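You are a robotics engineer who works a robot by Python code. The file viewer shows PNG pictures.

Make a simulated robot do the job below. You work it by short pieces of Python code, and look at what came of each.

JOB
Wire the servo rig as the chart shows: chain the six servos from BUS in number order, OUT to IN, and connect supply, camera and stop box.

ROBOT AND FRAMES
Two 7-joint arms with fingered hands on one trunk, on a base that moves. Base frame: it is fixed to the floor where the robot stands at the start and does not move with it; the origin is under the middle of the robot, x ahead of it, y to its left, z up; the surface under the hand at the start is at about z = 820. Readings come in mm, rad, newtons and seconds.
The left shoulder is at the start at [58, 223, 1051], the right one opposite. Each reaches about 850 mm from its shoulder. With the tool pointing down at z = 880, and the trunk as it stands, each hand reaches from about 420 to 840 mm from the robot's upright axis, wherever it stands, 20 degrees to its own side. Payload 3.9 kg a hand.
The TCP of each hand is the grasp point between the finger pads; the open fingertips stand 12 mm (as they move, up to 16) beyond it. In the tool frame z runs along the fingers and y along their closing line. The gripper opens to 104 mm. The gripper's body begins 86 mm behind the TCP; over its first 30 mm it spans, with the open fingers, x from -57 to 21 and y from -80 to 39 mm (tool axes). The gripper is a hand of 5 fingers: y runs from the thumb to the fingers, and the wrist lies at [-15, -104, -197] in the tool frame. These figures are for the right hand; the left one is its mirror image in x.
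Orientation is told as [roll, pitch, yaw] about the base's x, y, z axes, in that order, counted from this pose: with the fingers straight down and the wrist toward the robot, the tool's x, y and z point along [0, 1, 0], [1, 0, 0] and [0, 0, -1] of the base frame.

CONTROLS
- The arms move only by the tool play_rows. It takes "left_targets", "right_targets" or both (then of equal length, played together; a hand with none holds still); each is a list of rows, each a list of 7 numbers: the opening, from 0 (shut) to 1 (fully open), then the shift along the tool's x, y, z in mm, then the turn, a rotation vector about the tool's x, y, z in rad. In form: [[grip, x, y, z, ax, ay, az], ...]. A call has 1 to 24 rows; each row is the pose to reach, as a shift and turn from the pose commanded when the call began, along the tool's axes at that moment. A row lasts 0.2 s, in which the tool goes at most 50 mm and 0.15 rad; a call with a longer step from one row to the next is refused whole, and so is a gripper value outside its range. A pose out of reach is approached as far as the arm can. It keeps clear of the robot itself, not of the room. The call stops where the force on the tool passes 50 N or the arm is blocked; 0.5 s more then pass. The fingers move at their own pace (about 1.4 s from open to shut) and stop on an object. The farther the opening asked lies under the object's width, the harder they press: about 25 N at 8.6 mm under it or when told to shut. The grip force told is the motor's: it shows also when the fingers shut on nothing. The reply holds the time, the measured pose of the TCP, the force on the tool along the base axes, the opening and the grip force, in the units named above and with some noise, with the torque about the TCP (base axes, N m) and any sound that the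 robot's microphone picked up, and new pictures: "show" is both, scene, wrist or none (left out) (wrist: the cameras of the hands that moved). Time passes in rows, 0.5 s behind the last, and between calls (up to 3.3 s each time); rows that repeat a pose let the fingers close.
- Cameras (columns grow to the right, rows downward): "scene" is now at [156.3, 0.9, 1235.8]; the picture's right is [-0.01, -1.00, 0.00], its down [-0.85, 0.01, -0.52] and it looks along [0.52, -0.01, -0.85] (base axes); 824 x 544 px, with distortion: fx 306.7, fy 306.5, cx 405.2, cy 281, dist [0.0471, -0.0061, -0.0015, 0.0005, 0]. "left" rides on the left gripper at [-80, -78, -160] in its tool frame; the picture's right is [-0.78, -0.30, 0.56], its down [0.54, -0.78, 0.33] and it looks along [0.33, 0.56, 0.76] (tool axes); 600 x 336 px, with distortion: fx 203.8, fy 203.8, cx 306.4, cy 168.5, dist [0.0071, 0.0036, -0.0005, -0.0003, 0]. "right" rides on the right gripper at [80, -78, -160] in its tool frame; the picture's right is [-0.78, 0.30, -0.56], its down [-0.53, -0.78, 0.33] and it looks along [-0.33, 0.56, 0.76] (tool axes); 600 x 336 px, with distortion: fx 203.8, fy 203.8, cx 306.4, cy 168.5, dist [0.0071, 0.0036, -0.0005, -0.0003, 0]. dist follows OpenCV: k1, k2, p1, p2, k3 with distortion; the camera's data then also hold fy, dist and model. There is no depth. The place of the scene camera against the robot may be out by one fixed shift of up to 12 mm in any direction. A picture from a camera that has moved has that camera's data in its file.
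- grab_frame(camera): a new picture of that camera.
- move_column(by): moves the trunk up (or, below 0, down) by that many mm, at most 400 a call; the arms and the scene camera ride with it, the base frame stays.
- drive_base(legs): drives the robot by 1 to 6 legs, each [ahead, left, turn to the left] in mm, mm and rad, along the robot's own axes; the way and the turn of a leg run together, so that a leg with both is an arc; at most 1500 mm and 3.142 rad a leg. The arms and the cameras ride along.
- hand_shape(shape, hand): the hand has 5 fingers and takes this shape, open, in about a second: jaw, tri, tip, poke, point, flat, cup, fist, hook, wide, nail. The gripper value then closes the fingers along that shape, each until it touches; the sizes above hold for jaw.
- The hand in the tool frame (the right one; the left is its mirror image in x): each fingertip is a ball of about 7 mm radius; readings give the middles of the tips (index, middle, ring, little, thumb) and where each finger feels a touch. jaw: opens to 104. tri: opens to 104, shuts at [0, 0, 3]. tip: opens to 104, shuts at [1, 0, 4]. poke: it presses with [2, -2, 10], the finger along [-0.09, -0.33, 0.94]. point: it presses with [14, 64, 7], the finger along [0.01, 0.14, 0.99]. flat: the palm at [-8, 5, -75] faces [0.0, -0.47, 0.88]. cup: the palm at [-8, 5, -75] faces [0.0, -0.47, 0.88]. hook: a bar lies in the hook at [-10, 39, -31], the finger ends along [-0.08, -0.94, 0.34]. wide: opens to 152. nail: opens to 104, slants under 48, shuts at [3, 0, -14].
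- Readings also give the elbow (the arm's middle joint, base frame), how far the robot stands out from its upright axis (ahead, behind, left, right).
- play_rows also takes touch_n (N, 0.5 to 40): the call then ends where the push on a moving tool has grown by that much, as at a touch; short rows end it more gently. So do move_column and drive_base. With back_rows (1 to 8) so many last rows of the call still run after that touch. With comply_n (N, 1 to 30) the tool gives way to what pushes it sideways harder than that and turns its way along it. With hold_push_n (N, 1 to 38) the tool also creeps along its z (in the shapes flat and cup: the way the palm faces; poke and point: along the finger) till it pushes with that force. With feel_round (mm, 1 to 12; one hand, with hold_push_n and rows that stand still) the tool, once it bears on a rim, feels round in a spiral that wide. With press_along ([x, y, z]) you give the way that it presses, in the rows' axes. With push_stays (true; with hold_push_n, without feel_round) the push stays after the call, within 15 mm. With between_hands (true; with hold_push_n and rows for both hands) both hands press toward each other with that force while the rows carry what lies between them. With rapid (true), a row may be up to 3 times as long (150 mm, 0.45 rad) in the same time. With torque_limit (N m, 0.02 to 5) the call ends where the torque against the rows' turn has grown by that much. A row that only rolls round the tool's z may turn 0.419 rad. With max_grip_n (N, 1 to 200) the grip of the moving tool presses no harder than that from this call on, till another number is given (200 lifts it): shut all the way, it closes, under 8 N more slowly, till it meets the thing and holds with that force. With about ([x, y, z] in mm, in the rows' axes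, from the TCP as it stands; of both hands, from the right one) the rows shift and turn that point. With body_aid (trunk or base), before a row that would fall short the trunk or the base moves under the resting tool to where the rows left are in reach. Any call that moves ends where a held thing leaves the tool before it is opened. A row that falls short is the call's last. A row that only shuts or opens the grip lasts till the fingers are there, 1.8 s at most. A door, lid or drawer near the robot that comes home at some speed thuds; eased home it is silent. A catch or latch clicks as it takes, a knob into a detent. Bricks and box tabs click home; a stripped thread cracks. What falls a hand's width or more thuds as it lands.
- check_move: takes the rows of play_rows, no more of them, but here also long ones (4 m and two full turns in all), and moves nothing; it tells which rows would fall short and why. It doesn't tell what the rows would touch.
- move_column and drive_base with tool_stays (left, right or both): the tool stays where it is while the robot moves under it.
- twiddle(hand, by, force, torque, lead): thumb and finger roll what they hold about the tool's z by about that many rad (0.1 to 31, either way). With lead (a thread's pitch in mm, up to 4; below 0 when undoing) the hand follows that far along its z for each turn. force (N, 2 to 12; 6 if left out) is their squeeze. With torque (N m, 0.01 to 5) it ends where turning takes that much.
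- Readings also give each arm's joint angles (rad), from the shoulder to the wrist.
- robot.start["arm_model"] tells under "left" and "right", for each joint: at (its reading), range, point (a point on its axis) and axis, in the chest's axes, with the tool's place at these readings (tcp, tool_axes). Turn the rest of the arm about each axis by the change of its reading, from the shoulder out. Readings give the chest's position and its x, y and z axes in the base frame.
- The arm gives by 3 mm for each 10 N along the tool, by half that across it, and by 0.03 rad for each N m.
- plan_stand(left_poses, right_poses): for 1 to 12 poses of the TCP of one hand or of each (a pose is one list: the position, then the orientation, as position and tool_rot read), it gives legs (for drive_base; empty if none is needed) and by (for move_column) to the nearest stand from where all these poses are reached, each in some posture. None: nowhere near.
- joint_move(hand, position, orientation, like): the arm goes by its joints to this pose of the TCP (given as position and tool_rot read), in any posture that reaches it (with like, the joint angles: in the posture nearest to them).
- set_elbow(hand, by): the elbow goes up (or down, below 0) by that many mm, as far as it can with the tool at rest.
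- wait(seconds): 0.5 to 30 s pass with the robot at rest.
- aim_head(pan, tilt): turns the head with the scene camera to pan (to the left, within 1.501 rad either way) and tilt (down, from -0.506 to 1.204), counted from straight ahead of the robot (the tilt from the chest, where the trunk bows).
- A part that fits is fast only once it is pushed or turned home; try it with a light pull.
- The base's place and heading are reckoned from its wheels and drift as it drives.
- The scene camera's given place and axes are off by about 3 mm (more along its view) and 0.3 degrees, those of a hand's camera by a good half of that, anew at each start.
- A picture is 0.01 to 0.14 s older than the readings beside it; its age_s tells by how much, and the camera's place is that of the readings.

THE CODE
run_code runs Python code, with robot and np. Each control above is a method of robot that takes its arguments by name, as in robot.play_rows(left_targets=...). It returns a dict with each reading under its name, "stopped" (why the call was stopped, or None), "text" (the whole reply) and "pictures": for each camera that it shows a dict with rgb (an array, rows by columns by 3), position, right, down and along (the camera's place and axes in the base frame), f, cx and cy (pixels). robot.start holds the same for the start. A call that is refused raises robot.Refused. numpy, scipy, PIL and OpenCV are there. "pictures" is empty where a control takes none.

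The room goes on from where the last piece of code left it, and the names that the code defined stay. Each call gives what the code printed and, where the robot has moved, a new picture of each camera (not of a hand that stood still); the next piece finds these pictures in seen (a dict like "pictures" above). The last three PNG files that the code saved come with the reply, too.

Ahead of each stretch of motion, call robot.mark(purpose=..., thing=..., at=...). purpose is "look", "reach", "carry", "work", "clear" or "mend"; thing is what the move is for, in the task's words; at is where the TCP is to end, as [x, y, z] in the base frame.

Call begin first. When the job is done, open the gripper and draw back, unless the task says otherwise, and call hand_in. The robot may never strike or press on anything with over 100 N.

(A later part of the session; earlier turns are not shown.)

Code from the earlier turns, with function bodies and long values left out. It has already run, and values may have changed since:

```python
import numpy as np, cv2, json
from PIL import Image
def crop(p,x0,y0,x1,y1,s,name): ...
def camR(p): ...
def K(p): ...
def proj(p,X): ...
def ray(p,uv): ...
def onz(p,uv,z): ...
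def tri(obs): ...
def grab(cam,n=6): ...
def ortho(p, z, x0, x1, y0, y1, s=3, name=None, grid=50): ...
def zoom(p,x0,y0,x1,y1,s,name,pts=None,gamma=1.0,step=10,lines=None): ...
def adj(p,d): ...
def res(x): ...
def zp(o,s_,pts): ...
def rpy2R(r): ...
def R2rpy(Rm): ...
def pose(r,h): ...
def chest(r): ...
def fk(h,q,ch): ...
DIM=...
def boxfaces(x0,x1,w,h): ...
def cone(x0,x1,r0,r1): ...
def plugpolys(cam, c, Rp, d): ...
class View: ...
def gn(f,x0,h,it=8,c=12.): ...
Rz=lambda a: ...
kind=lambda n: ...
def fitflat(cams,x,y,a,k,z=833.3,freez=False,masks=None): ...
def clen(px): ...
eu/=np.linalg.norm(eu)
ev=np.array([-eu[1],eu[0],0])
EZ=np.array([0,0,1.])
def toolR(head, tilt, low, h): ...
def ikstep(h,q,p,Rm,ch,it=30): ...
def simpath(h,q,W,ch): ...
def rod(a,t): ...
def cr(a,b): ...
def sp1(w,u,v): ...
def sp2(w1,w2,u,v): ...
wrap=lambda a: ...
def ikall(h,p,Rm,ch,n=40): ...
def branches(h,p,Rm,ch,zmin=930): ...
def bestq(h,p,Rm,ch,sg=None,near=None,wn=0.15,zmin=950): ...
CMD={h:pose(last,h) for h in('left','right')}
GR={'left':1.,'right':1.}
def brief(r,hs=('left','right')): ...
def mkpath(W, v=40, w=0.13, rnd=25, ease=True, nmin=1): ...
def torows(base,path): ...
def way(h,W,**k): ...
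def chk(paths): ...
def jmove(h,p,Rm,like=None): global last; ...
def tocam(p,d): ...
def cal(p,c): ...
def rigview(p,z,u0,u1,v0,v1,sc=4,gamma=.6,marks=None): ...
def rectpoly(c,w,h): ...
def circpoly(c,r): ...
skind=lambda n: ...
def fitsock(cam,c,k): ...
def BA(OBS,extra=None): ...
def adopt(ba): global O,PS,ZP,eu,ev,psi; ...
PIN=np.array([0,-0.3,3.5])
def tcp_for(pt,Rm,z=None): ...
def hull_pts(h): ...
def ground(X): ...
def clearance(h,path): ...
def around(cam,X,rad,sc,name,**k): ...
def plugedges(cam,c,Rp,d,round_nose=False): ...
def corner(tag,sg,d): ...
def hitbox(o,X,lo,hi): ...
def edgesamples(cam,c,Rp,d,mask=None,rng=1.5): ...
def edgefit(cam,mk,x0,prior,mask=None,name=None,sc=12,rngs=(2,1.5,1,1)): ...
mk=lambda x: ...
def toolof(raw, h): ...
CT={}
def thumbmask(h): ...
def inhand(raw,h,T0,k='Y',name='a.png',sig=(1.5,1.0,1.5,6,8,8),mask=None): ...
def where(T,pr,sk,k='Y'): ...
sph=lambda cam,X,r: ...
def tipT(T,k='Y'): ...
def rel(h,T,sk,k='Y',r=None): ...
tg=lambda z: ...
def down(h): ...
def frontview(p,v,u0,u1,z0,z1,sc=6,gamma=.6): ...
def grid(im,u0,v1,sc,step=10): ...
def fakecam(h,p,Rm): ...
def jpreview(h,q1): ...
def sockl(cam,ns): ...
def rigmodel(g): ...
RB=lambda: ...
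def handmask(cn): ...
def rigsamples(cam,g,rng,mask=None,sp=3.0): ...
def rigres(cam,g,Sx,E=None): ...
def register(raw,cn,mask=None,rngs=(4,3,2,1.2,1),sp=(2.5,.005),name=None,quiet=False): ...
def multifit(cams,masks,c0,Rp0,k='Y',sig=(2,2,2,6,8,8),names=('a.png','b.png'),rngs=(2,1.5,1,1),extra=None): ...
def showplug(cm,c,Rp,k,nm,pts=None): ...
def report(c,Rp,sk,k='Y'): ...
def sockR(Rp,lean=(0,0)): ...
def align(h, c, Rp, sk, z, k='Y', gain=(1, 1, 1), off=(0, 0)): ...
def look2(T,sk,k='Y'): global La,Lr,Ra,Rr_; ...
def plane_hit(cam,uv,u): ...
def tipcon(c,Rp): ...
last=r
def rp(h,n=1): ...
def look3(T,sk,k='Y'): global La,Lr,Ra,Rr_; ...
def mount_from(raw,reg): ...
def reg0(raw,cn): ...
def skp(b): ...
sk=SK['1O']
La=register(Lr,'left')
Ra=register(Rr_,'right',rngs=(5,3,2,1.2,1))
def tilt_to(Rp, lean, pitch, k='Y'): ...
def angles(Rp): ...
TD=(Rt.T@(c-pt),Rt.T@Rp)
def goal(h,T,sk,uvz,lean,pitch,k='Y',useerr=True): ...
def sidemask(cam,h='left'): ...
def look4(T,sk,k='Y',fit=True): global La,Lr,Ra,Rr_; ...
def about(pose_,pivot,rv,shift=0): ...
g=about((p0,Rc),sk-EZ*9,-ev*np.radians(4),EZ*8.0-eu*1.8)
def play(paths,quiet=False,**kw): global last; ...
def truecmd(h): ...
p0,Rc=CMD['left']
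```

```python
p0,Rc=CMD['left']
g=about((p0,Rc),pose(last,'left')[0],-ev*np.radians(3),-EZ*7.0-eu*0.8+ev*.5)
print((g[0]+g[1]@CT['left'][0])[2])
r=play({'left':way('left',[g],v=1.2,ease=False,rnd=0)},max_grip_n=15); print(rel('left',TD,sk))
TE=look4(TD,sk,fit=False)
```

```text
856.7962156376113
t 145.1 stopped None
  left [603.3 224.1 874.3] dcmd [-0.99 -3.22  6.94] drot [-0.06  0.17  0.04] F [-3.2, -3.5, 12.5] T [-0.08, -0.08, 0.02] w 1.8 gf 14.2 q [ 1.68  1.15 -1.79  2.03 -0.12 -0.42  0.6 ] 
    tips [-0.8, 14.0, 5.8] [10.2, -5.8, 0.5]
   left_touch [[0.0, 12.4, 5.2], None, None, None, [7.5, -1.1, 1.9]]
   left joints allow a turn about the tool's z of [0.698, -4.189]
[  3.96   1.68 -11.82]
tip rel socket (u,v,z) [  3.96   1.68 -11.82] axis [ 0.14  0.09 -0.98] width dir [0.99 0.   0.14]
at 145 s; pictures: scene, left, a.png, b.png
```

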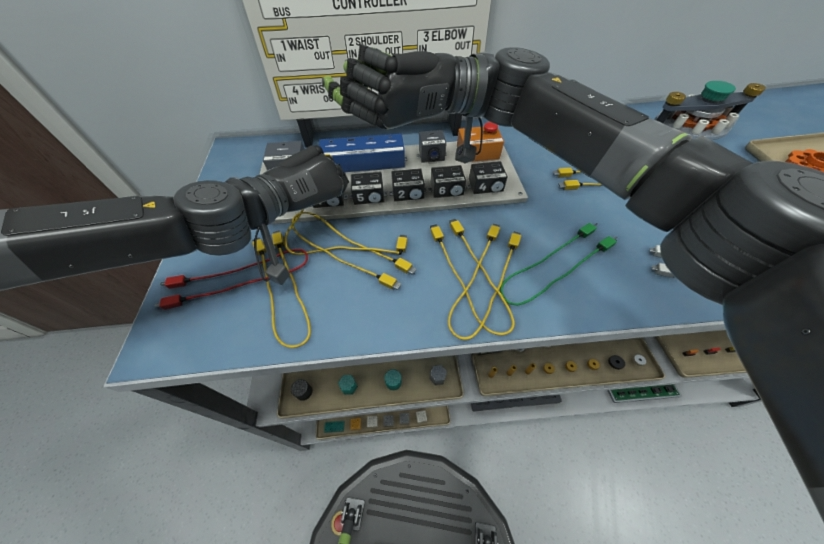

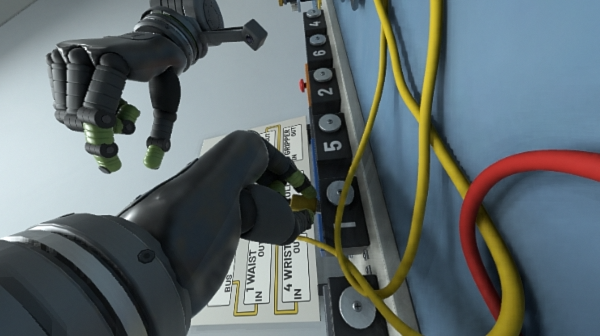

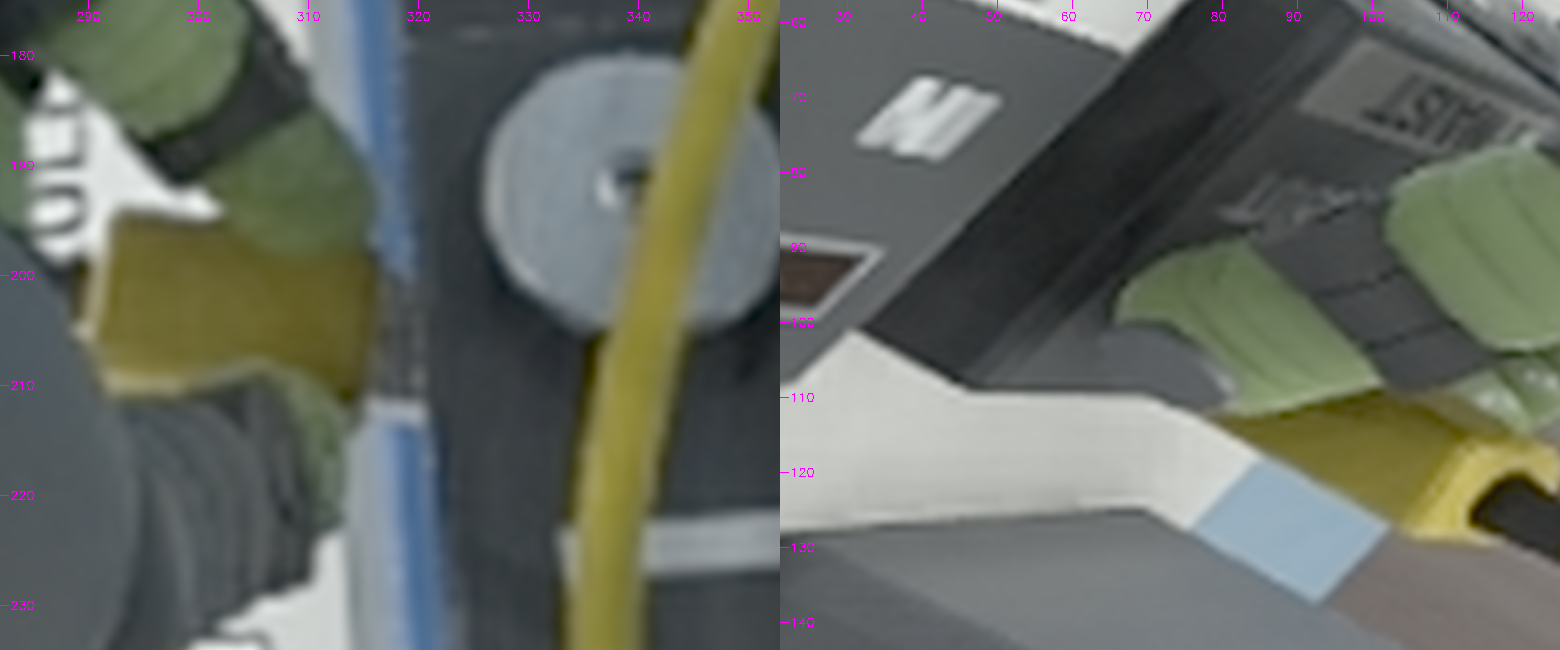

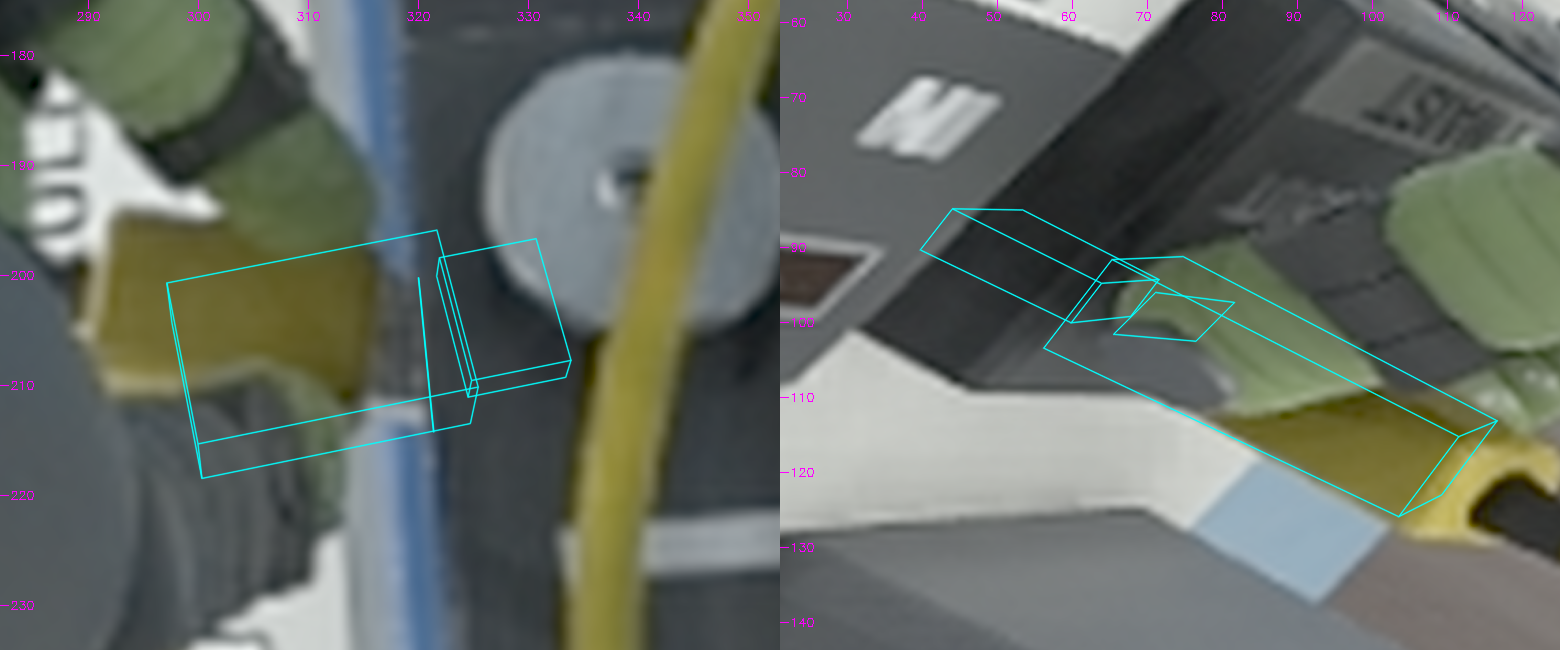

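```python
p0,Rc=CMD['left']
r=play({'left':way('left',[(p0-eu*7+EZ*1.0,),(p0-eu*8.5-EZ*1.5,)],v=1.2,ease=False,rnd=0)}); print(rel('left',TD,sk))
TE=look4(TD,sk,fit=False)
```

```text
t 147.0 stopped None
  left [601.5 229.3 874.3] dcmd [-0.74 -6.27  8.44] drot [-0.03  0.29 -0.51] F [0.7, -10.7, 12.5] T [-0.09, -0.07, -0.09] w 0.6 gf 14.9 q [ 1.66  1.18 -1.78  2.03 -0.14 -0.39  0.61] 
    tips [-1.5, 18.0, 6.4] [8.7, -2.9, 0.4]
   left_touch [[-0.3, 16.2, 6.2], None, None, None, [7.0, 2.4, 1.7]]
   left joints allow a turn about the tool's z of [0.524, -4.189]
[ -1.42   1.09 -11.85]
tip rel socket (u,v,z) [ -1.42   1.09 -11.85] axis [ 0.14  0.09 -0.99] width dir [ 0.99 -0.01  0.14]
at 147 s; pictures: scene, left, a.png, b.png
```

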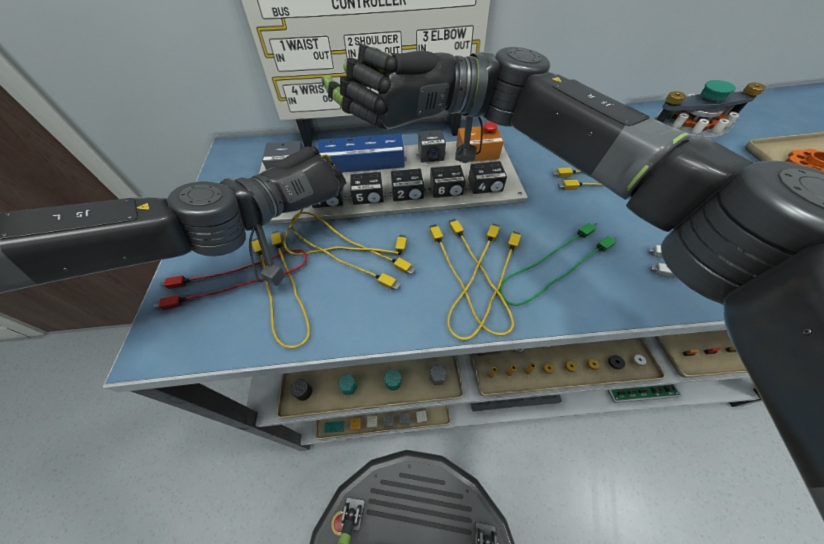

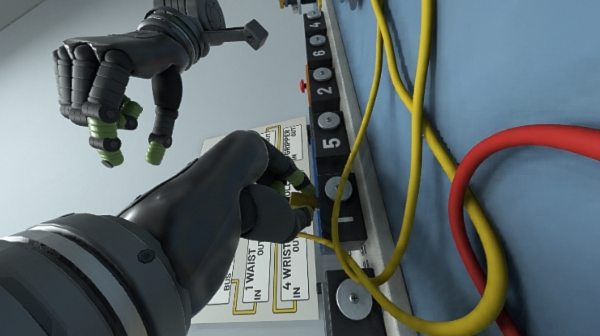

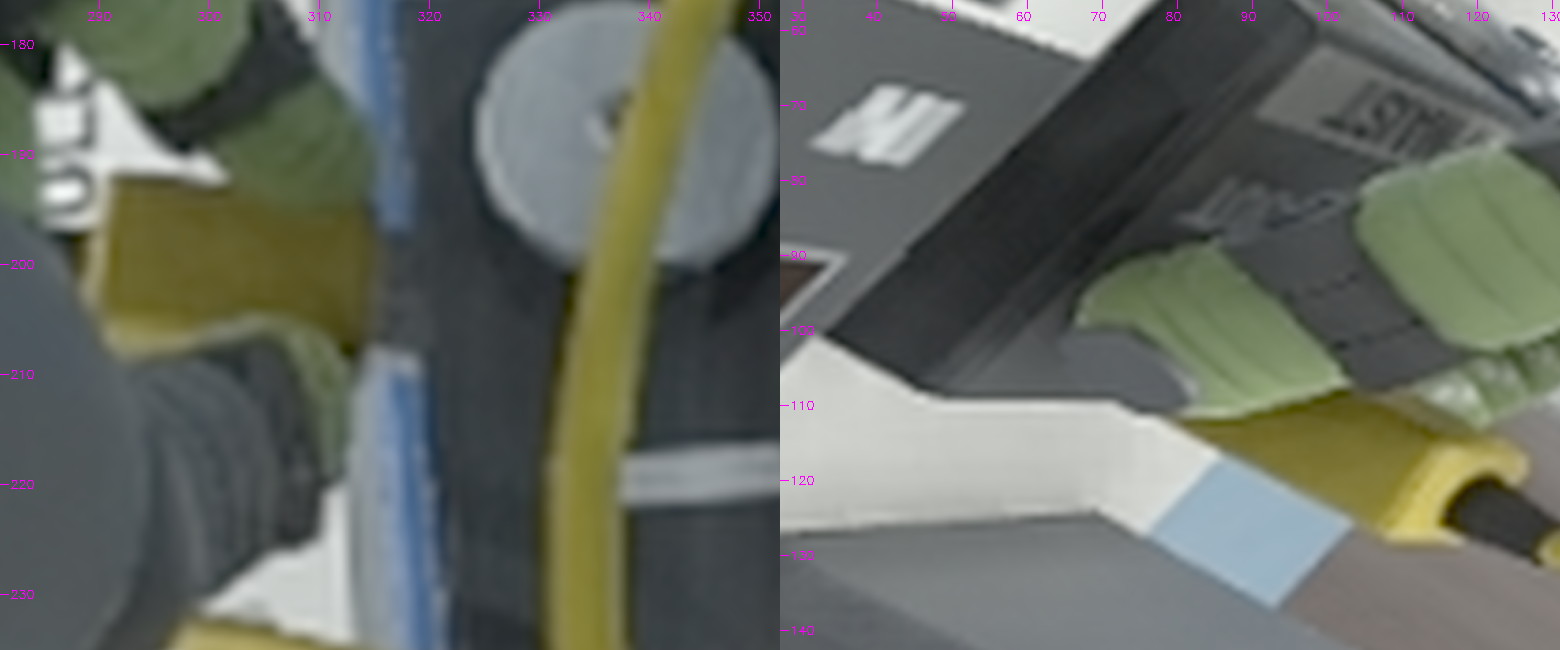

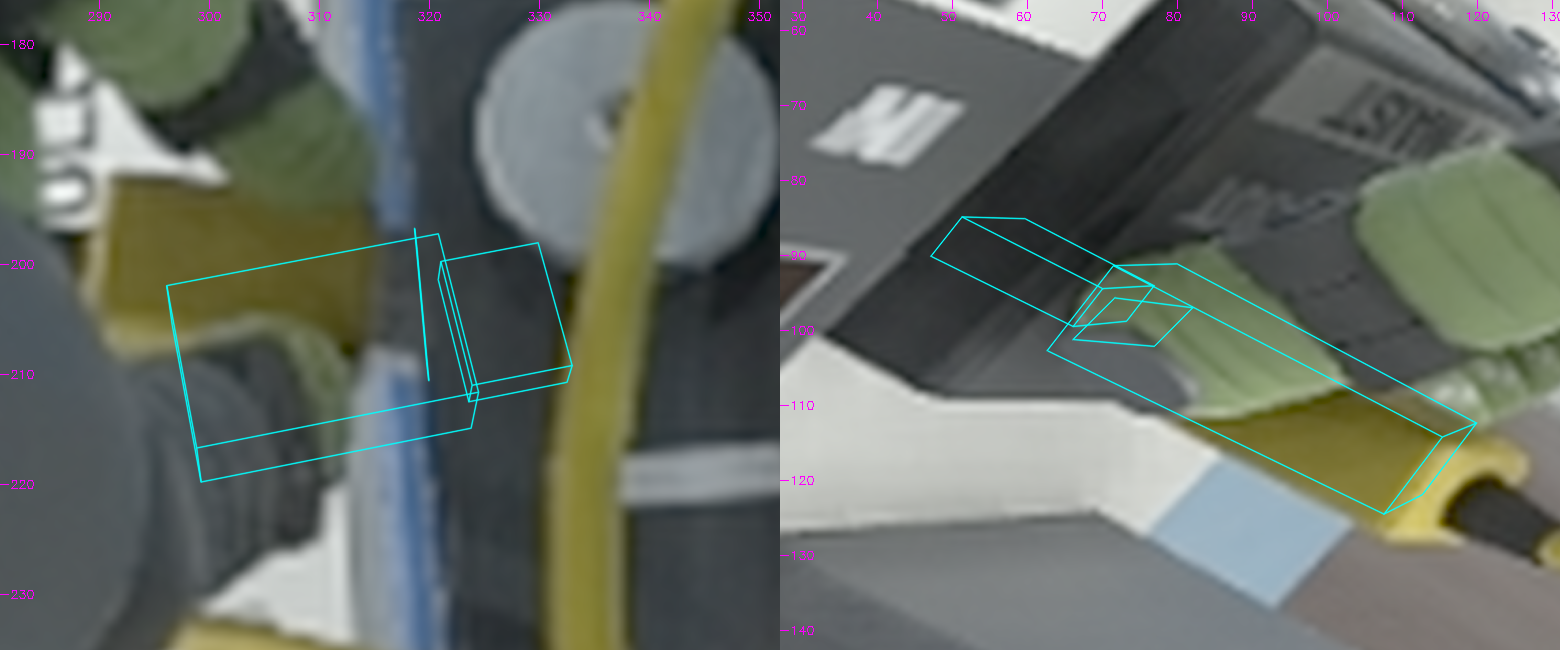

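```python
p0,Rc=CMD['left']
robot.mark(purpose="mend", thing="yellow lead plug into servo 1 OUT", at=[603,229,880])
pe=np.array([602.8,229.0,879.0])
r=play({'left':way('left',[(p0+EZ*8+eu*2,),(pe,)],v=2.2,ease=False,rnd=0)+[(pe,Rc,0.)]*2},max_grip_n=9); print(rel('left',TD,sk))
TE=look4(TD,sk,fit=False)
```

```text
t 148.9 stopped None
  left [602.3 229.7 878.6] dcmd [-0.5  0.7 -0.4] drot [0.05 0.78 0.18] F [1.4, -2.9, -0.2] T [-0.03, -0.03, -0.05] w 1.6 gf 8.5 q [ 1.71  1.17 -1.81  2.04 -0.07 -0.41  0.56] 
    tips [-0.4, 16.3, 5.7] [3.8, -7.5, 2.5]
   left_mean force [1.38, -3.12, 0.83]
   left_touch [[-1.2, 12.2, 6.1], None, None, None, [4.3, -2.6, 2.9]]
   right_mean force [0.01, 0.01, -0.54]
   left joints allow a turn about the tool's z of [0.524, -3.84]
[-1.82  1.89 -7.66]
tip rel socket (u,v,z) [-1.82  1.89 -7.66] axis [ 0.14  0.08 -0.99] width dir [0.99 0.01 0.14]
at 149 s; pictures: scene, left, a.png, b.png
```

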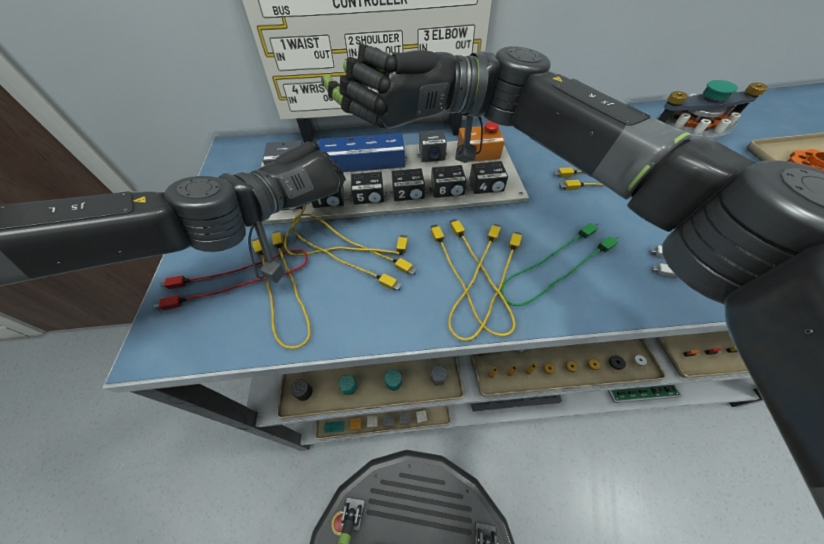

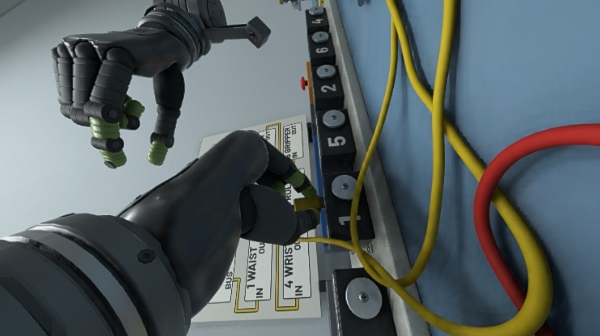

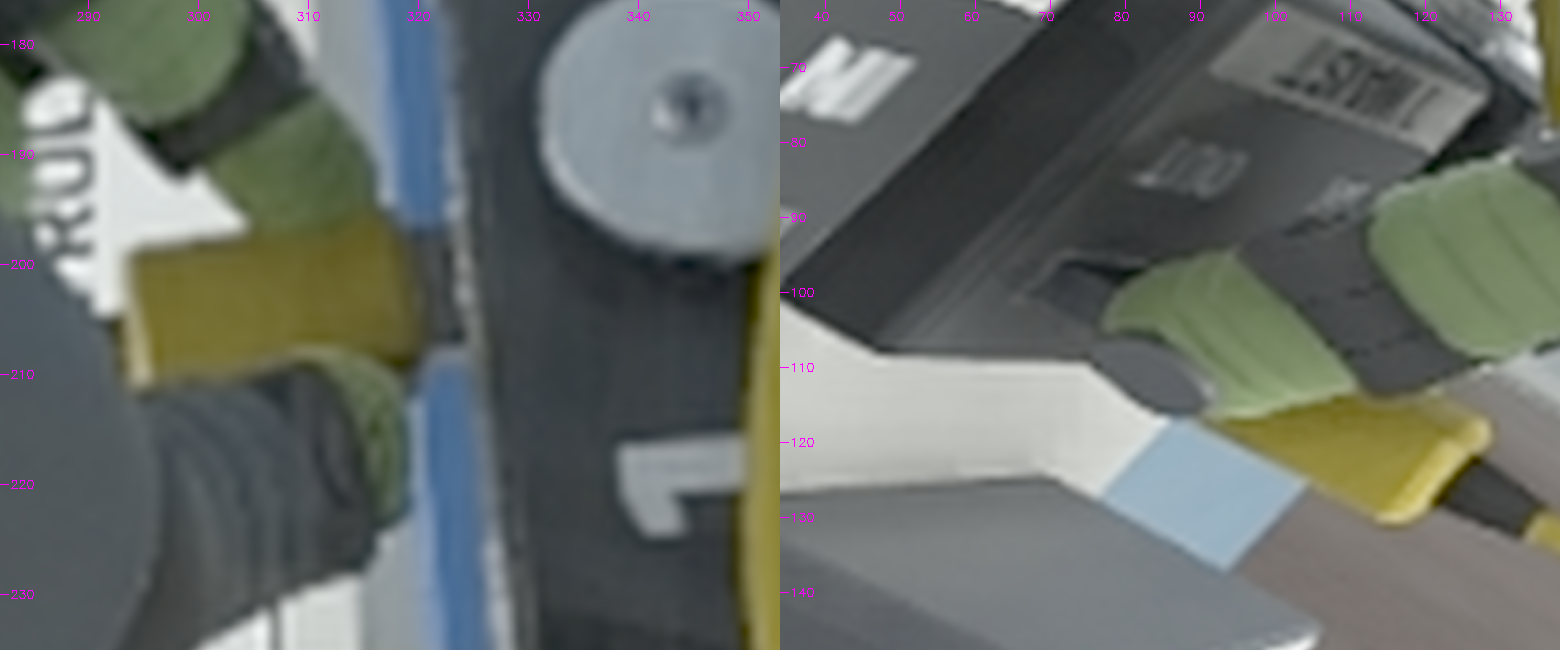

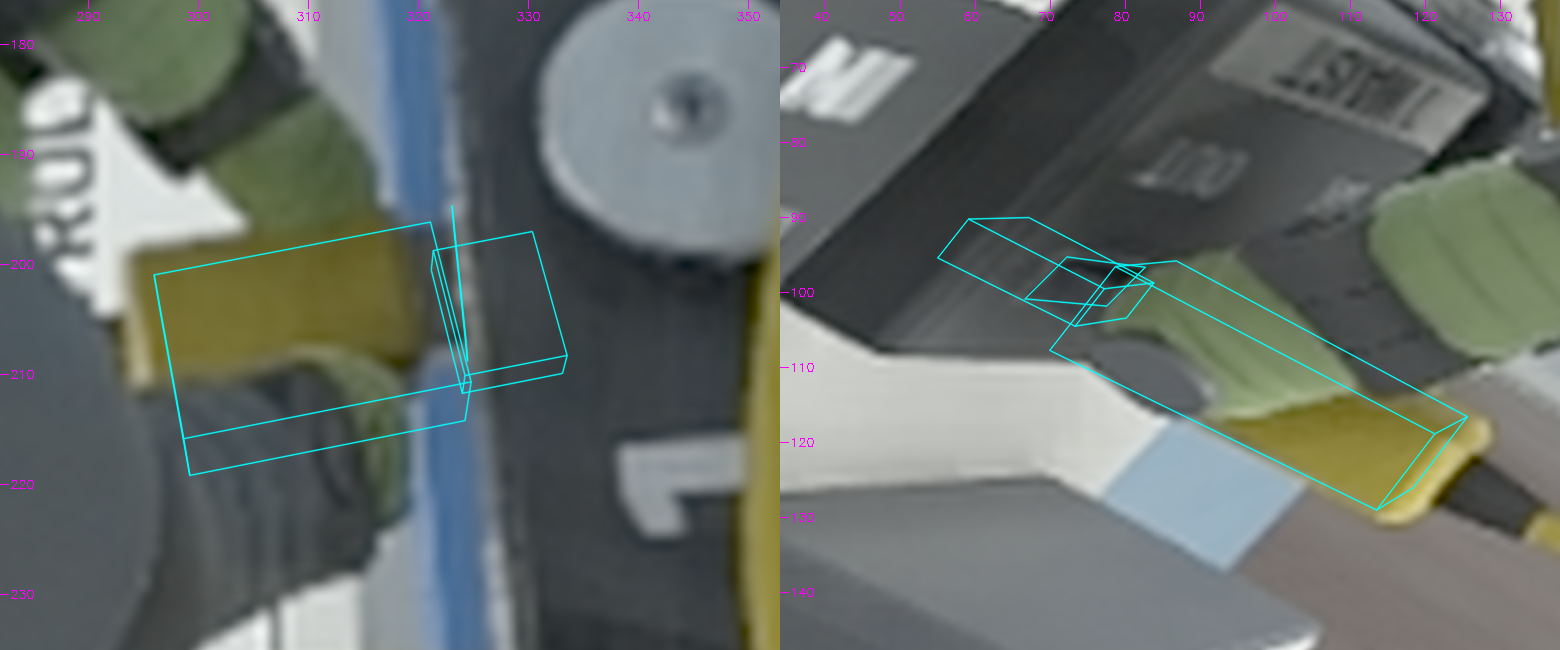

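```python
p0,Rc=CMD['left']
pin_at=lambda sk,z,Rm,u=0,v=0: sk+EZ*z+eu*u+ev*v-Rm@PIN
pa=way('left',[(p0+eu*2,Rc,0.22)],v=1,ease=False,nmin=3)
robot.mark(purpose="work", thing="yellow lead plug into servo 1 OUT", at=list(map(float,pin_at(sk,32,Rc))))
r=play({'left':pa+[pa[-1]]},max_grip_n=200)
TE=look4(TD,sk,fit=False)
```

```text
t 151.1 stopped None
  left [603.1 226.8 878.6] dcmd [-0.18 -0.26 -0.4 ] drot [0.19 0.71 0.38] F [0.0, -0.7, 1.8] T [0.03, -0.01, -0.01] w 23.2 gf 0.1 q [ 1.71  1.16 -1.81  2.04 -0.07 -0.42  0.56] 
    tips [0.2, 18.6, 3.9] [1.2, -19.3, 3.3]
   left_touch [None, None, None, None, [-3.2, -23.1, 8.9]]
   left joints allow a turn about the tool's z of [0.524, -3.84]
tip rel socket (u,v,z) [ 1.1   2.02 -7.66] axis [ 0.14  0.08 -0.99] width dir [0.99 0.01 0.14]
at 151 s; pictures: scene, left, a.png, b.png
```

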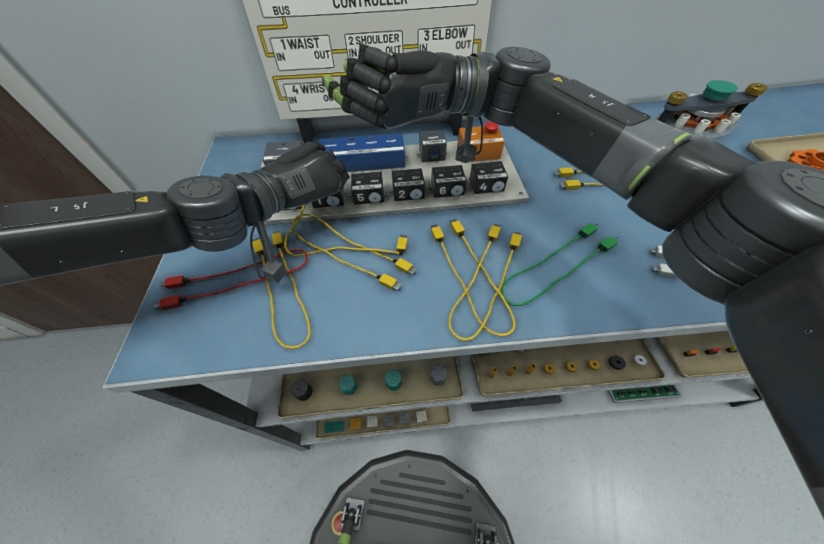

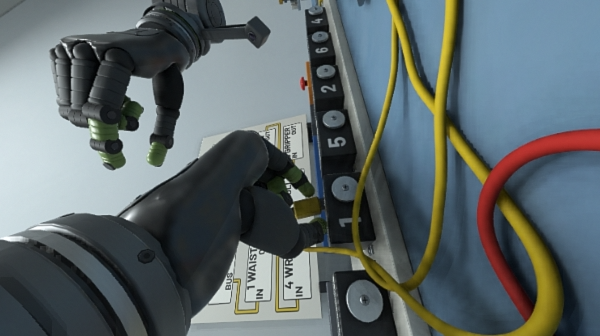

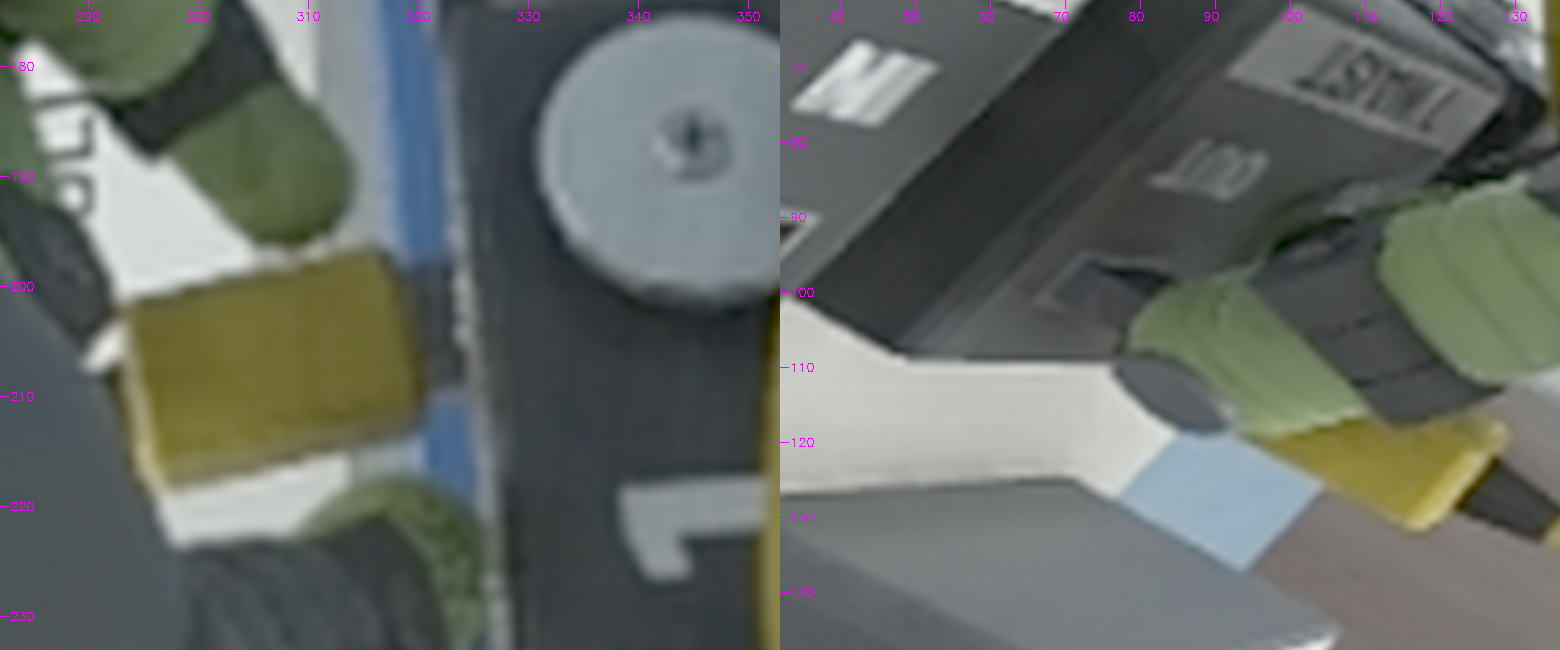

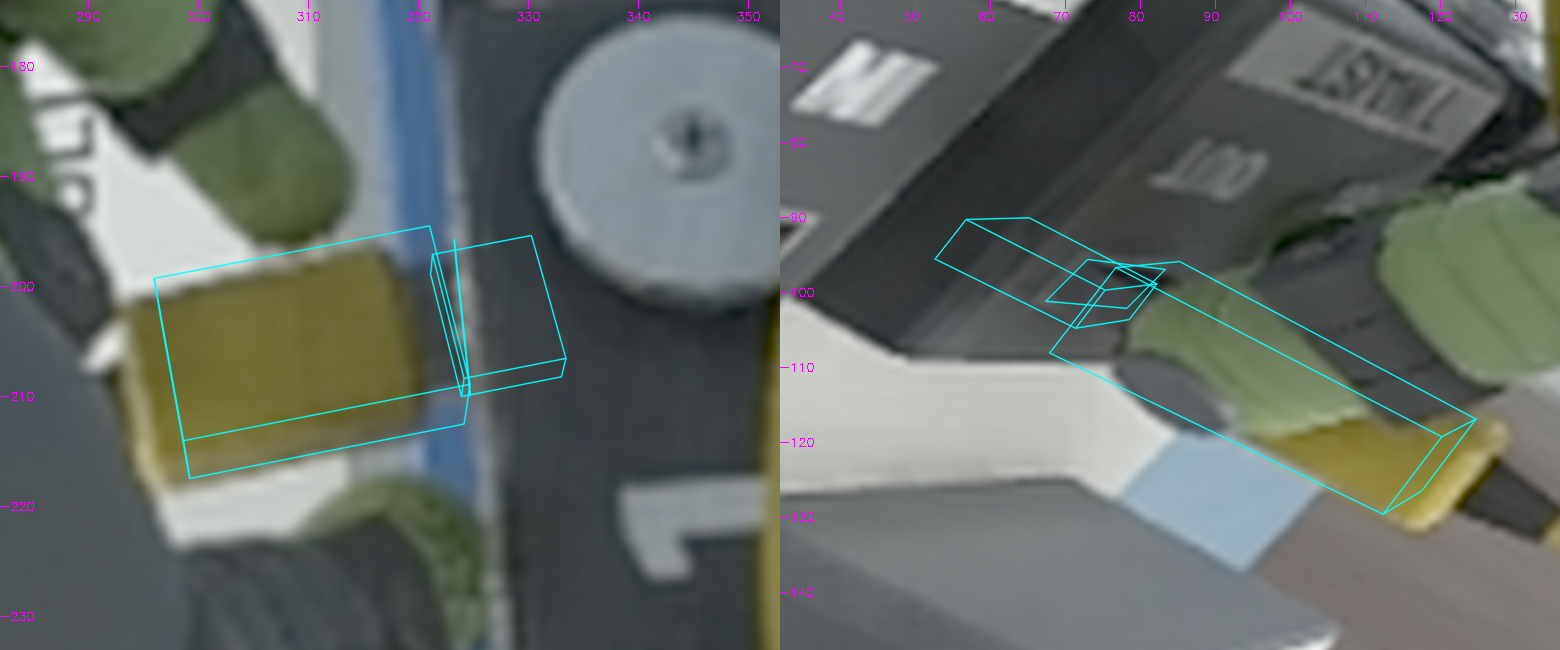

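```python
p0,Rc=CMD['left']
pa=way('left',[(pin_at(sk,22,Rc,-3,-4),Rc,0.22),(pin_at(sk,38,Rc,-4.5,-3),Rc,0.21),(pin_at(sk,40,Rc,-4.5,-3),Rc,0.08)],v=8,rnd=2)
r=play({'left':pa+[pa[-1]]*2})
TE=look4(TD,sk+EZ*0,fit=False) if False else None
def look5(sk,z=22):
    global La,Ra,Lr,Rr_
    Lr=grab('left',4);Rr_=grab('right',4); La=cal(Lr,'left');Ra=cal(Rr_,'right')
    Image.fromarray(np.hstack([around(La,sk+EZ*z,36,9,None,gamma=.55)[:640,:770],around(Ra,sk+EZ*z,54,6,None,gamma=.55)[:640,:770]])).save('a.png')
look5(sk)
```

```text
t 153.2 stopped None
  left [606.1 227.5 908.3] dcmd [-0.42  0.23 -0.58] drot [0.07 0.9  0.26] F [-0.5, 0.2, 0.4] T [-0.01, 0.02, 0.0] w 11.0 gf 5.3 q [ 1.84  1.17 -1.86  2.05  0.09 -0.41  0.47] 
    tips [-0.9, 9.0, 2.0] [-0.7, -11.1, 1.2]
   left_mean force [-0.22, 0.03, 0.36]
   right_mean force [-0.29, 0.22, 0.04]
   left joints allow a turn about the tool's z of [0.524, -3.316]
at 153 s; pictures: scene, left, a.png
```

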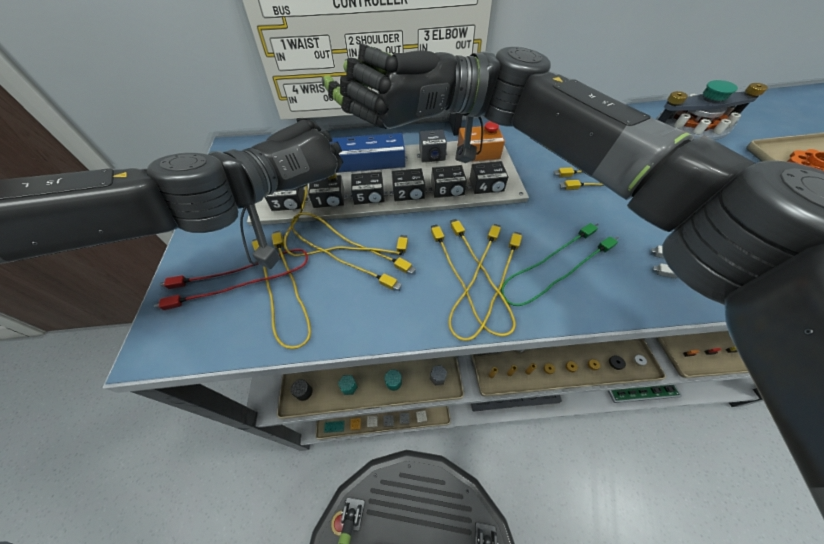

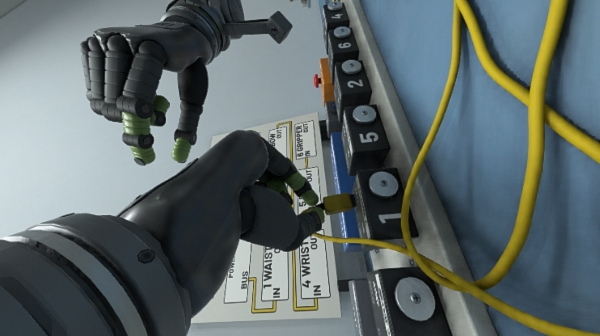

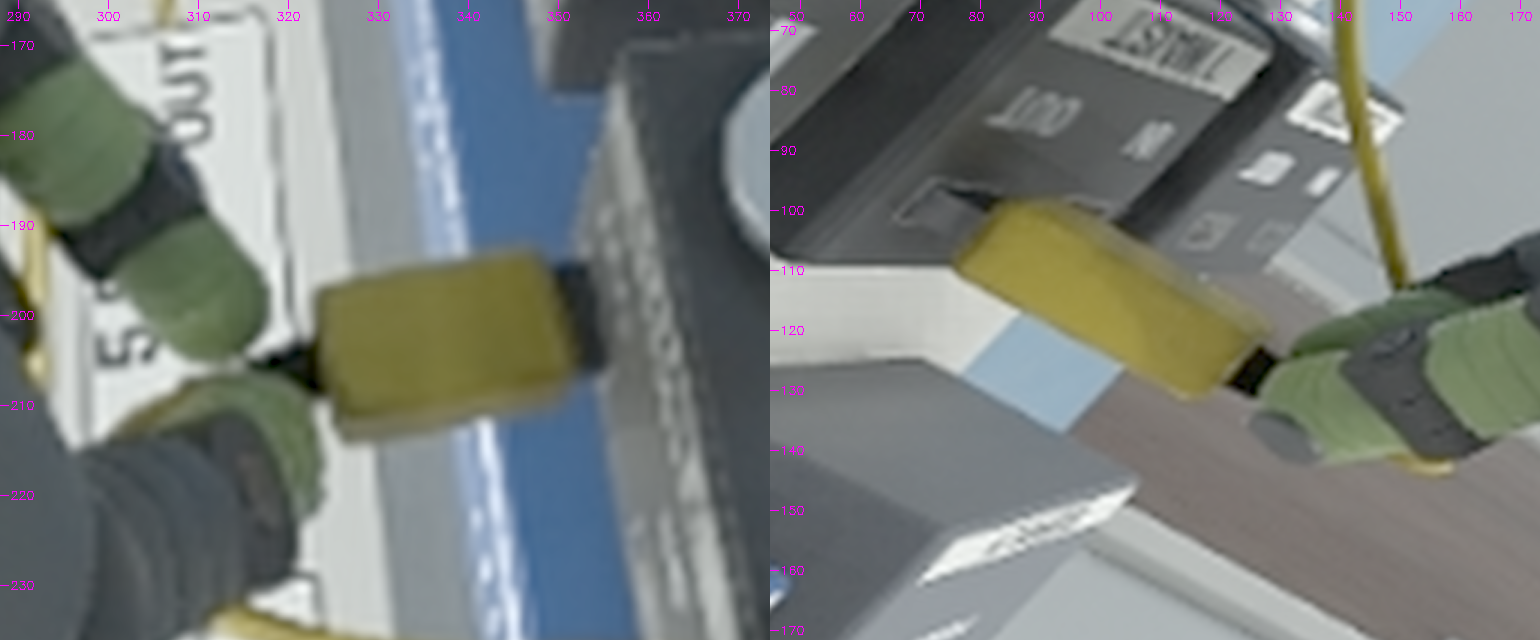

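```python
pa=way('left',[(pin_at(sk,35,Rc,-3.5,-2.5),),(pin_at(sk,29,Rc,-1,-0.5),),(pin_at(sk,16,Rc,-0.5,0.5),)],v=1.6,rnd=1,ease=False)
r=play({'left':pa},touch_n=20); look5(sk); print(RB()@(pose(last,'left')[0]+pose(last,'left')[1]@PIN-sk))
```

```text
t 156.7 stopped None
  left [608.  223.5 892.1] dcmd [-2.89 -0.73  7.22] drot [0.27 0.09 0.2 ] F [-4.4, 0.3, 16.0] T [0.14, -0.09, 0.1] w 4.0 gf 0.6 q [ 1.74  1.14 -1.81  2.03 -0.01 -0.42  0.52] 
    tips [-1.5, 10.8, 4.7] [12.2, -8.0, 1.3]
   left_touch [[1.2, 5.7, 4.5], None, None, None, [7.6, -8.0, 1.6]]
   left joints allow a turn about the tool's z of [0.524, -3.316]
[-0.5  -2.48 23.22]
at 157 s; pictures: scene, left, a.png
```

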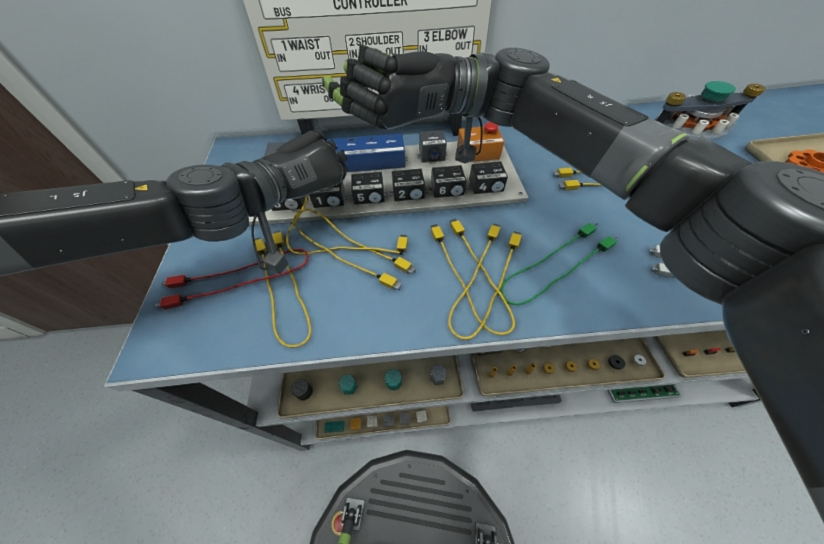

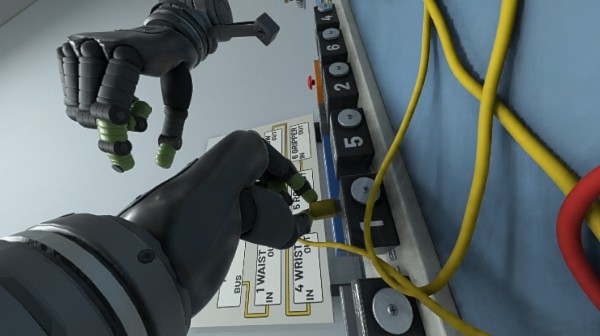

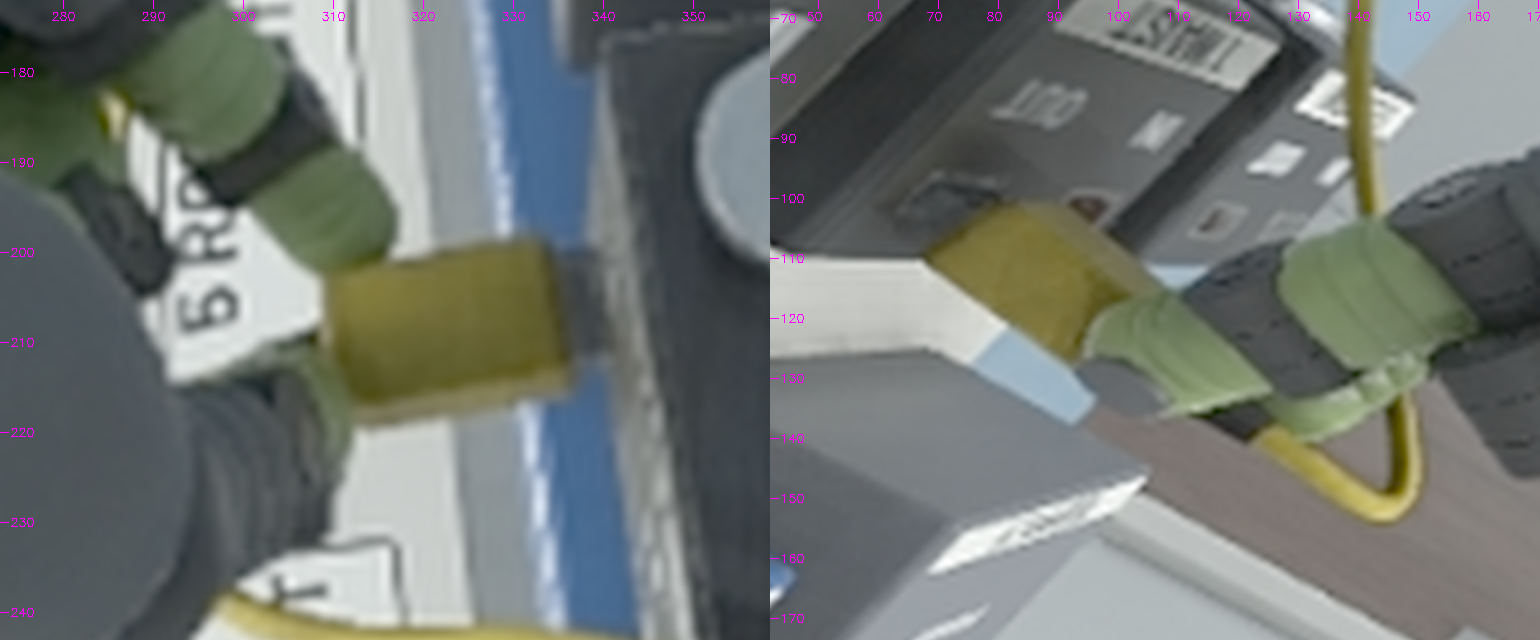

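```python
robot.mark(purpose="mend", thing="yellow lead plug into servo 1 OUT", at=list(map(float,pin_at(sk,37,Rc))))
pa=way('left',[(pin_at(sk,30,Rc,-0.5,-0.5),Rc,0.12),(pin_at(sk,38,Rc,-1.5,0),Rc,0.12)],v=5,rnd=1)
r=play({'left':pa}); look5(sk); print(RB()@(pose(last,'left')[0]+pose(last,'left')[1]@PIN-sk))
def standing(sk,k='Y',d0=4.7,names=('b.png','c.png'),masks=None):
    global La,Ra
    La=register(Lr,'left',quiet=True,sp=(1.5,.003));Ra=register(Rr_,'right',quiet=True,rngs=(5,3,2,1.2,1))
    Rp=np.array([-EZ,eu,np.cross(-EZ,eu)]).T; c=sk+EZ*(DIM[k]['L']/2+DIM[k]['nl']-d0); best=None
    def con(c,Rp):
        t=(sk[2]-1.5-c[2])/Rp[2,0]; m=c+Rp[:,0]*t-sk; return np.array([m@eu/.15,m@ev/.15,Rp[:,1]@ev/.01])
    DIM[k]['skipnose']=True
    c,Rp=multifit([La,Ra],masks or [None,None],c,Rp,k,sig=(3,4,4,3,10,10),names=names,rngs=(5,4,3,2,1.2,1),extra=con); DIM[k]['skipnose']=False
    report(c,Rp,sk,k); print('lean,pitch,roll',angles(Rp),'top',RB()@(c-Rp[:,0]*12.5-sk)); return c,Rp
c,Rp=standing(sk)
```

```text
t 158.4 stopped None
  left [610.7 226.3 908.1] dcmd [0.54 1.22 1.22] drot [0.38 0.48 0.28] F [0.5, 0.8, 3.8] T [0.06, -0.01, 0.0] w 15.6 gf 0.0 q [ 1.82  1.15 -1.84  2.04  0.09 -0.41  0.46] 
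    tips [-1.0, 13.2, 4.0] [-3.6, -16.1, 3.6]
   left_touch [None, None, None, None, [-7.6, -15.3, 5.9]]
   left joints allow a turn about the tool's z of [0.524, -3.316]
[-2.58  0.81 39.2 ]
shift [ 0.52 -4.89 -0.87] [0.08 0.07 0.06] turn [-2.94 -1.48 14.12] [0.5  0.45 0.51] [74, 96]
tip rel socket (u,v,z) [ 0.42  0.45 -4.55] axis [ 0.24 -0.02 -0.97] width dir [0.97 0.05 0.24]
lean,pitch,roll [-14.16  -1.14   3.19] top [-7.95  1.12 28.65]
at 158 s; pictures: scene, left, a.png, b.png, c.png
```

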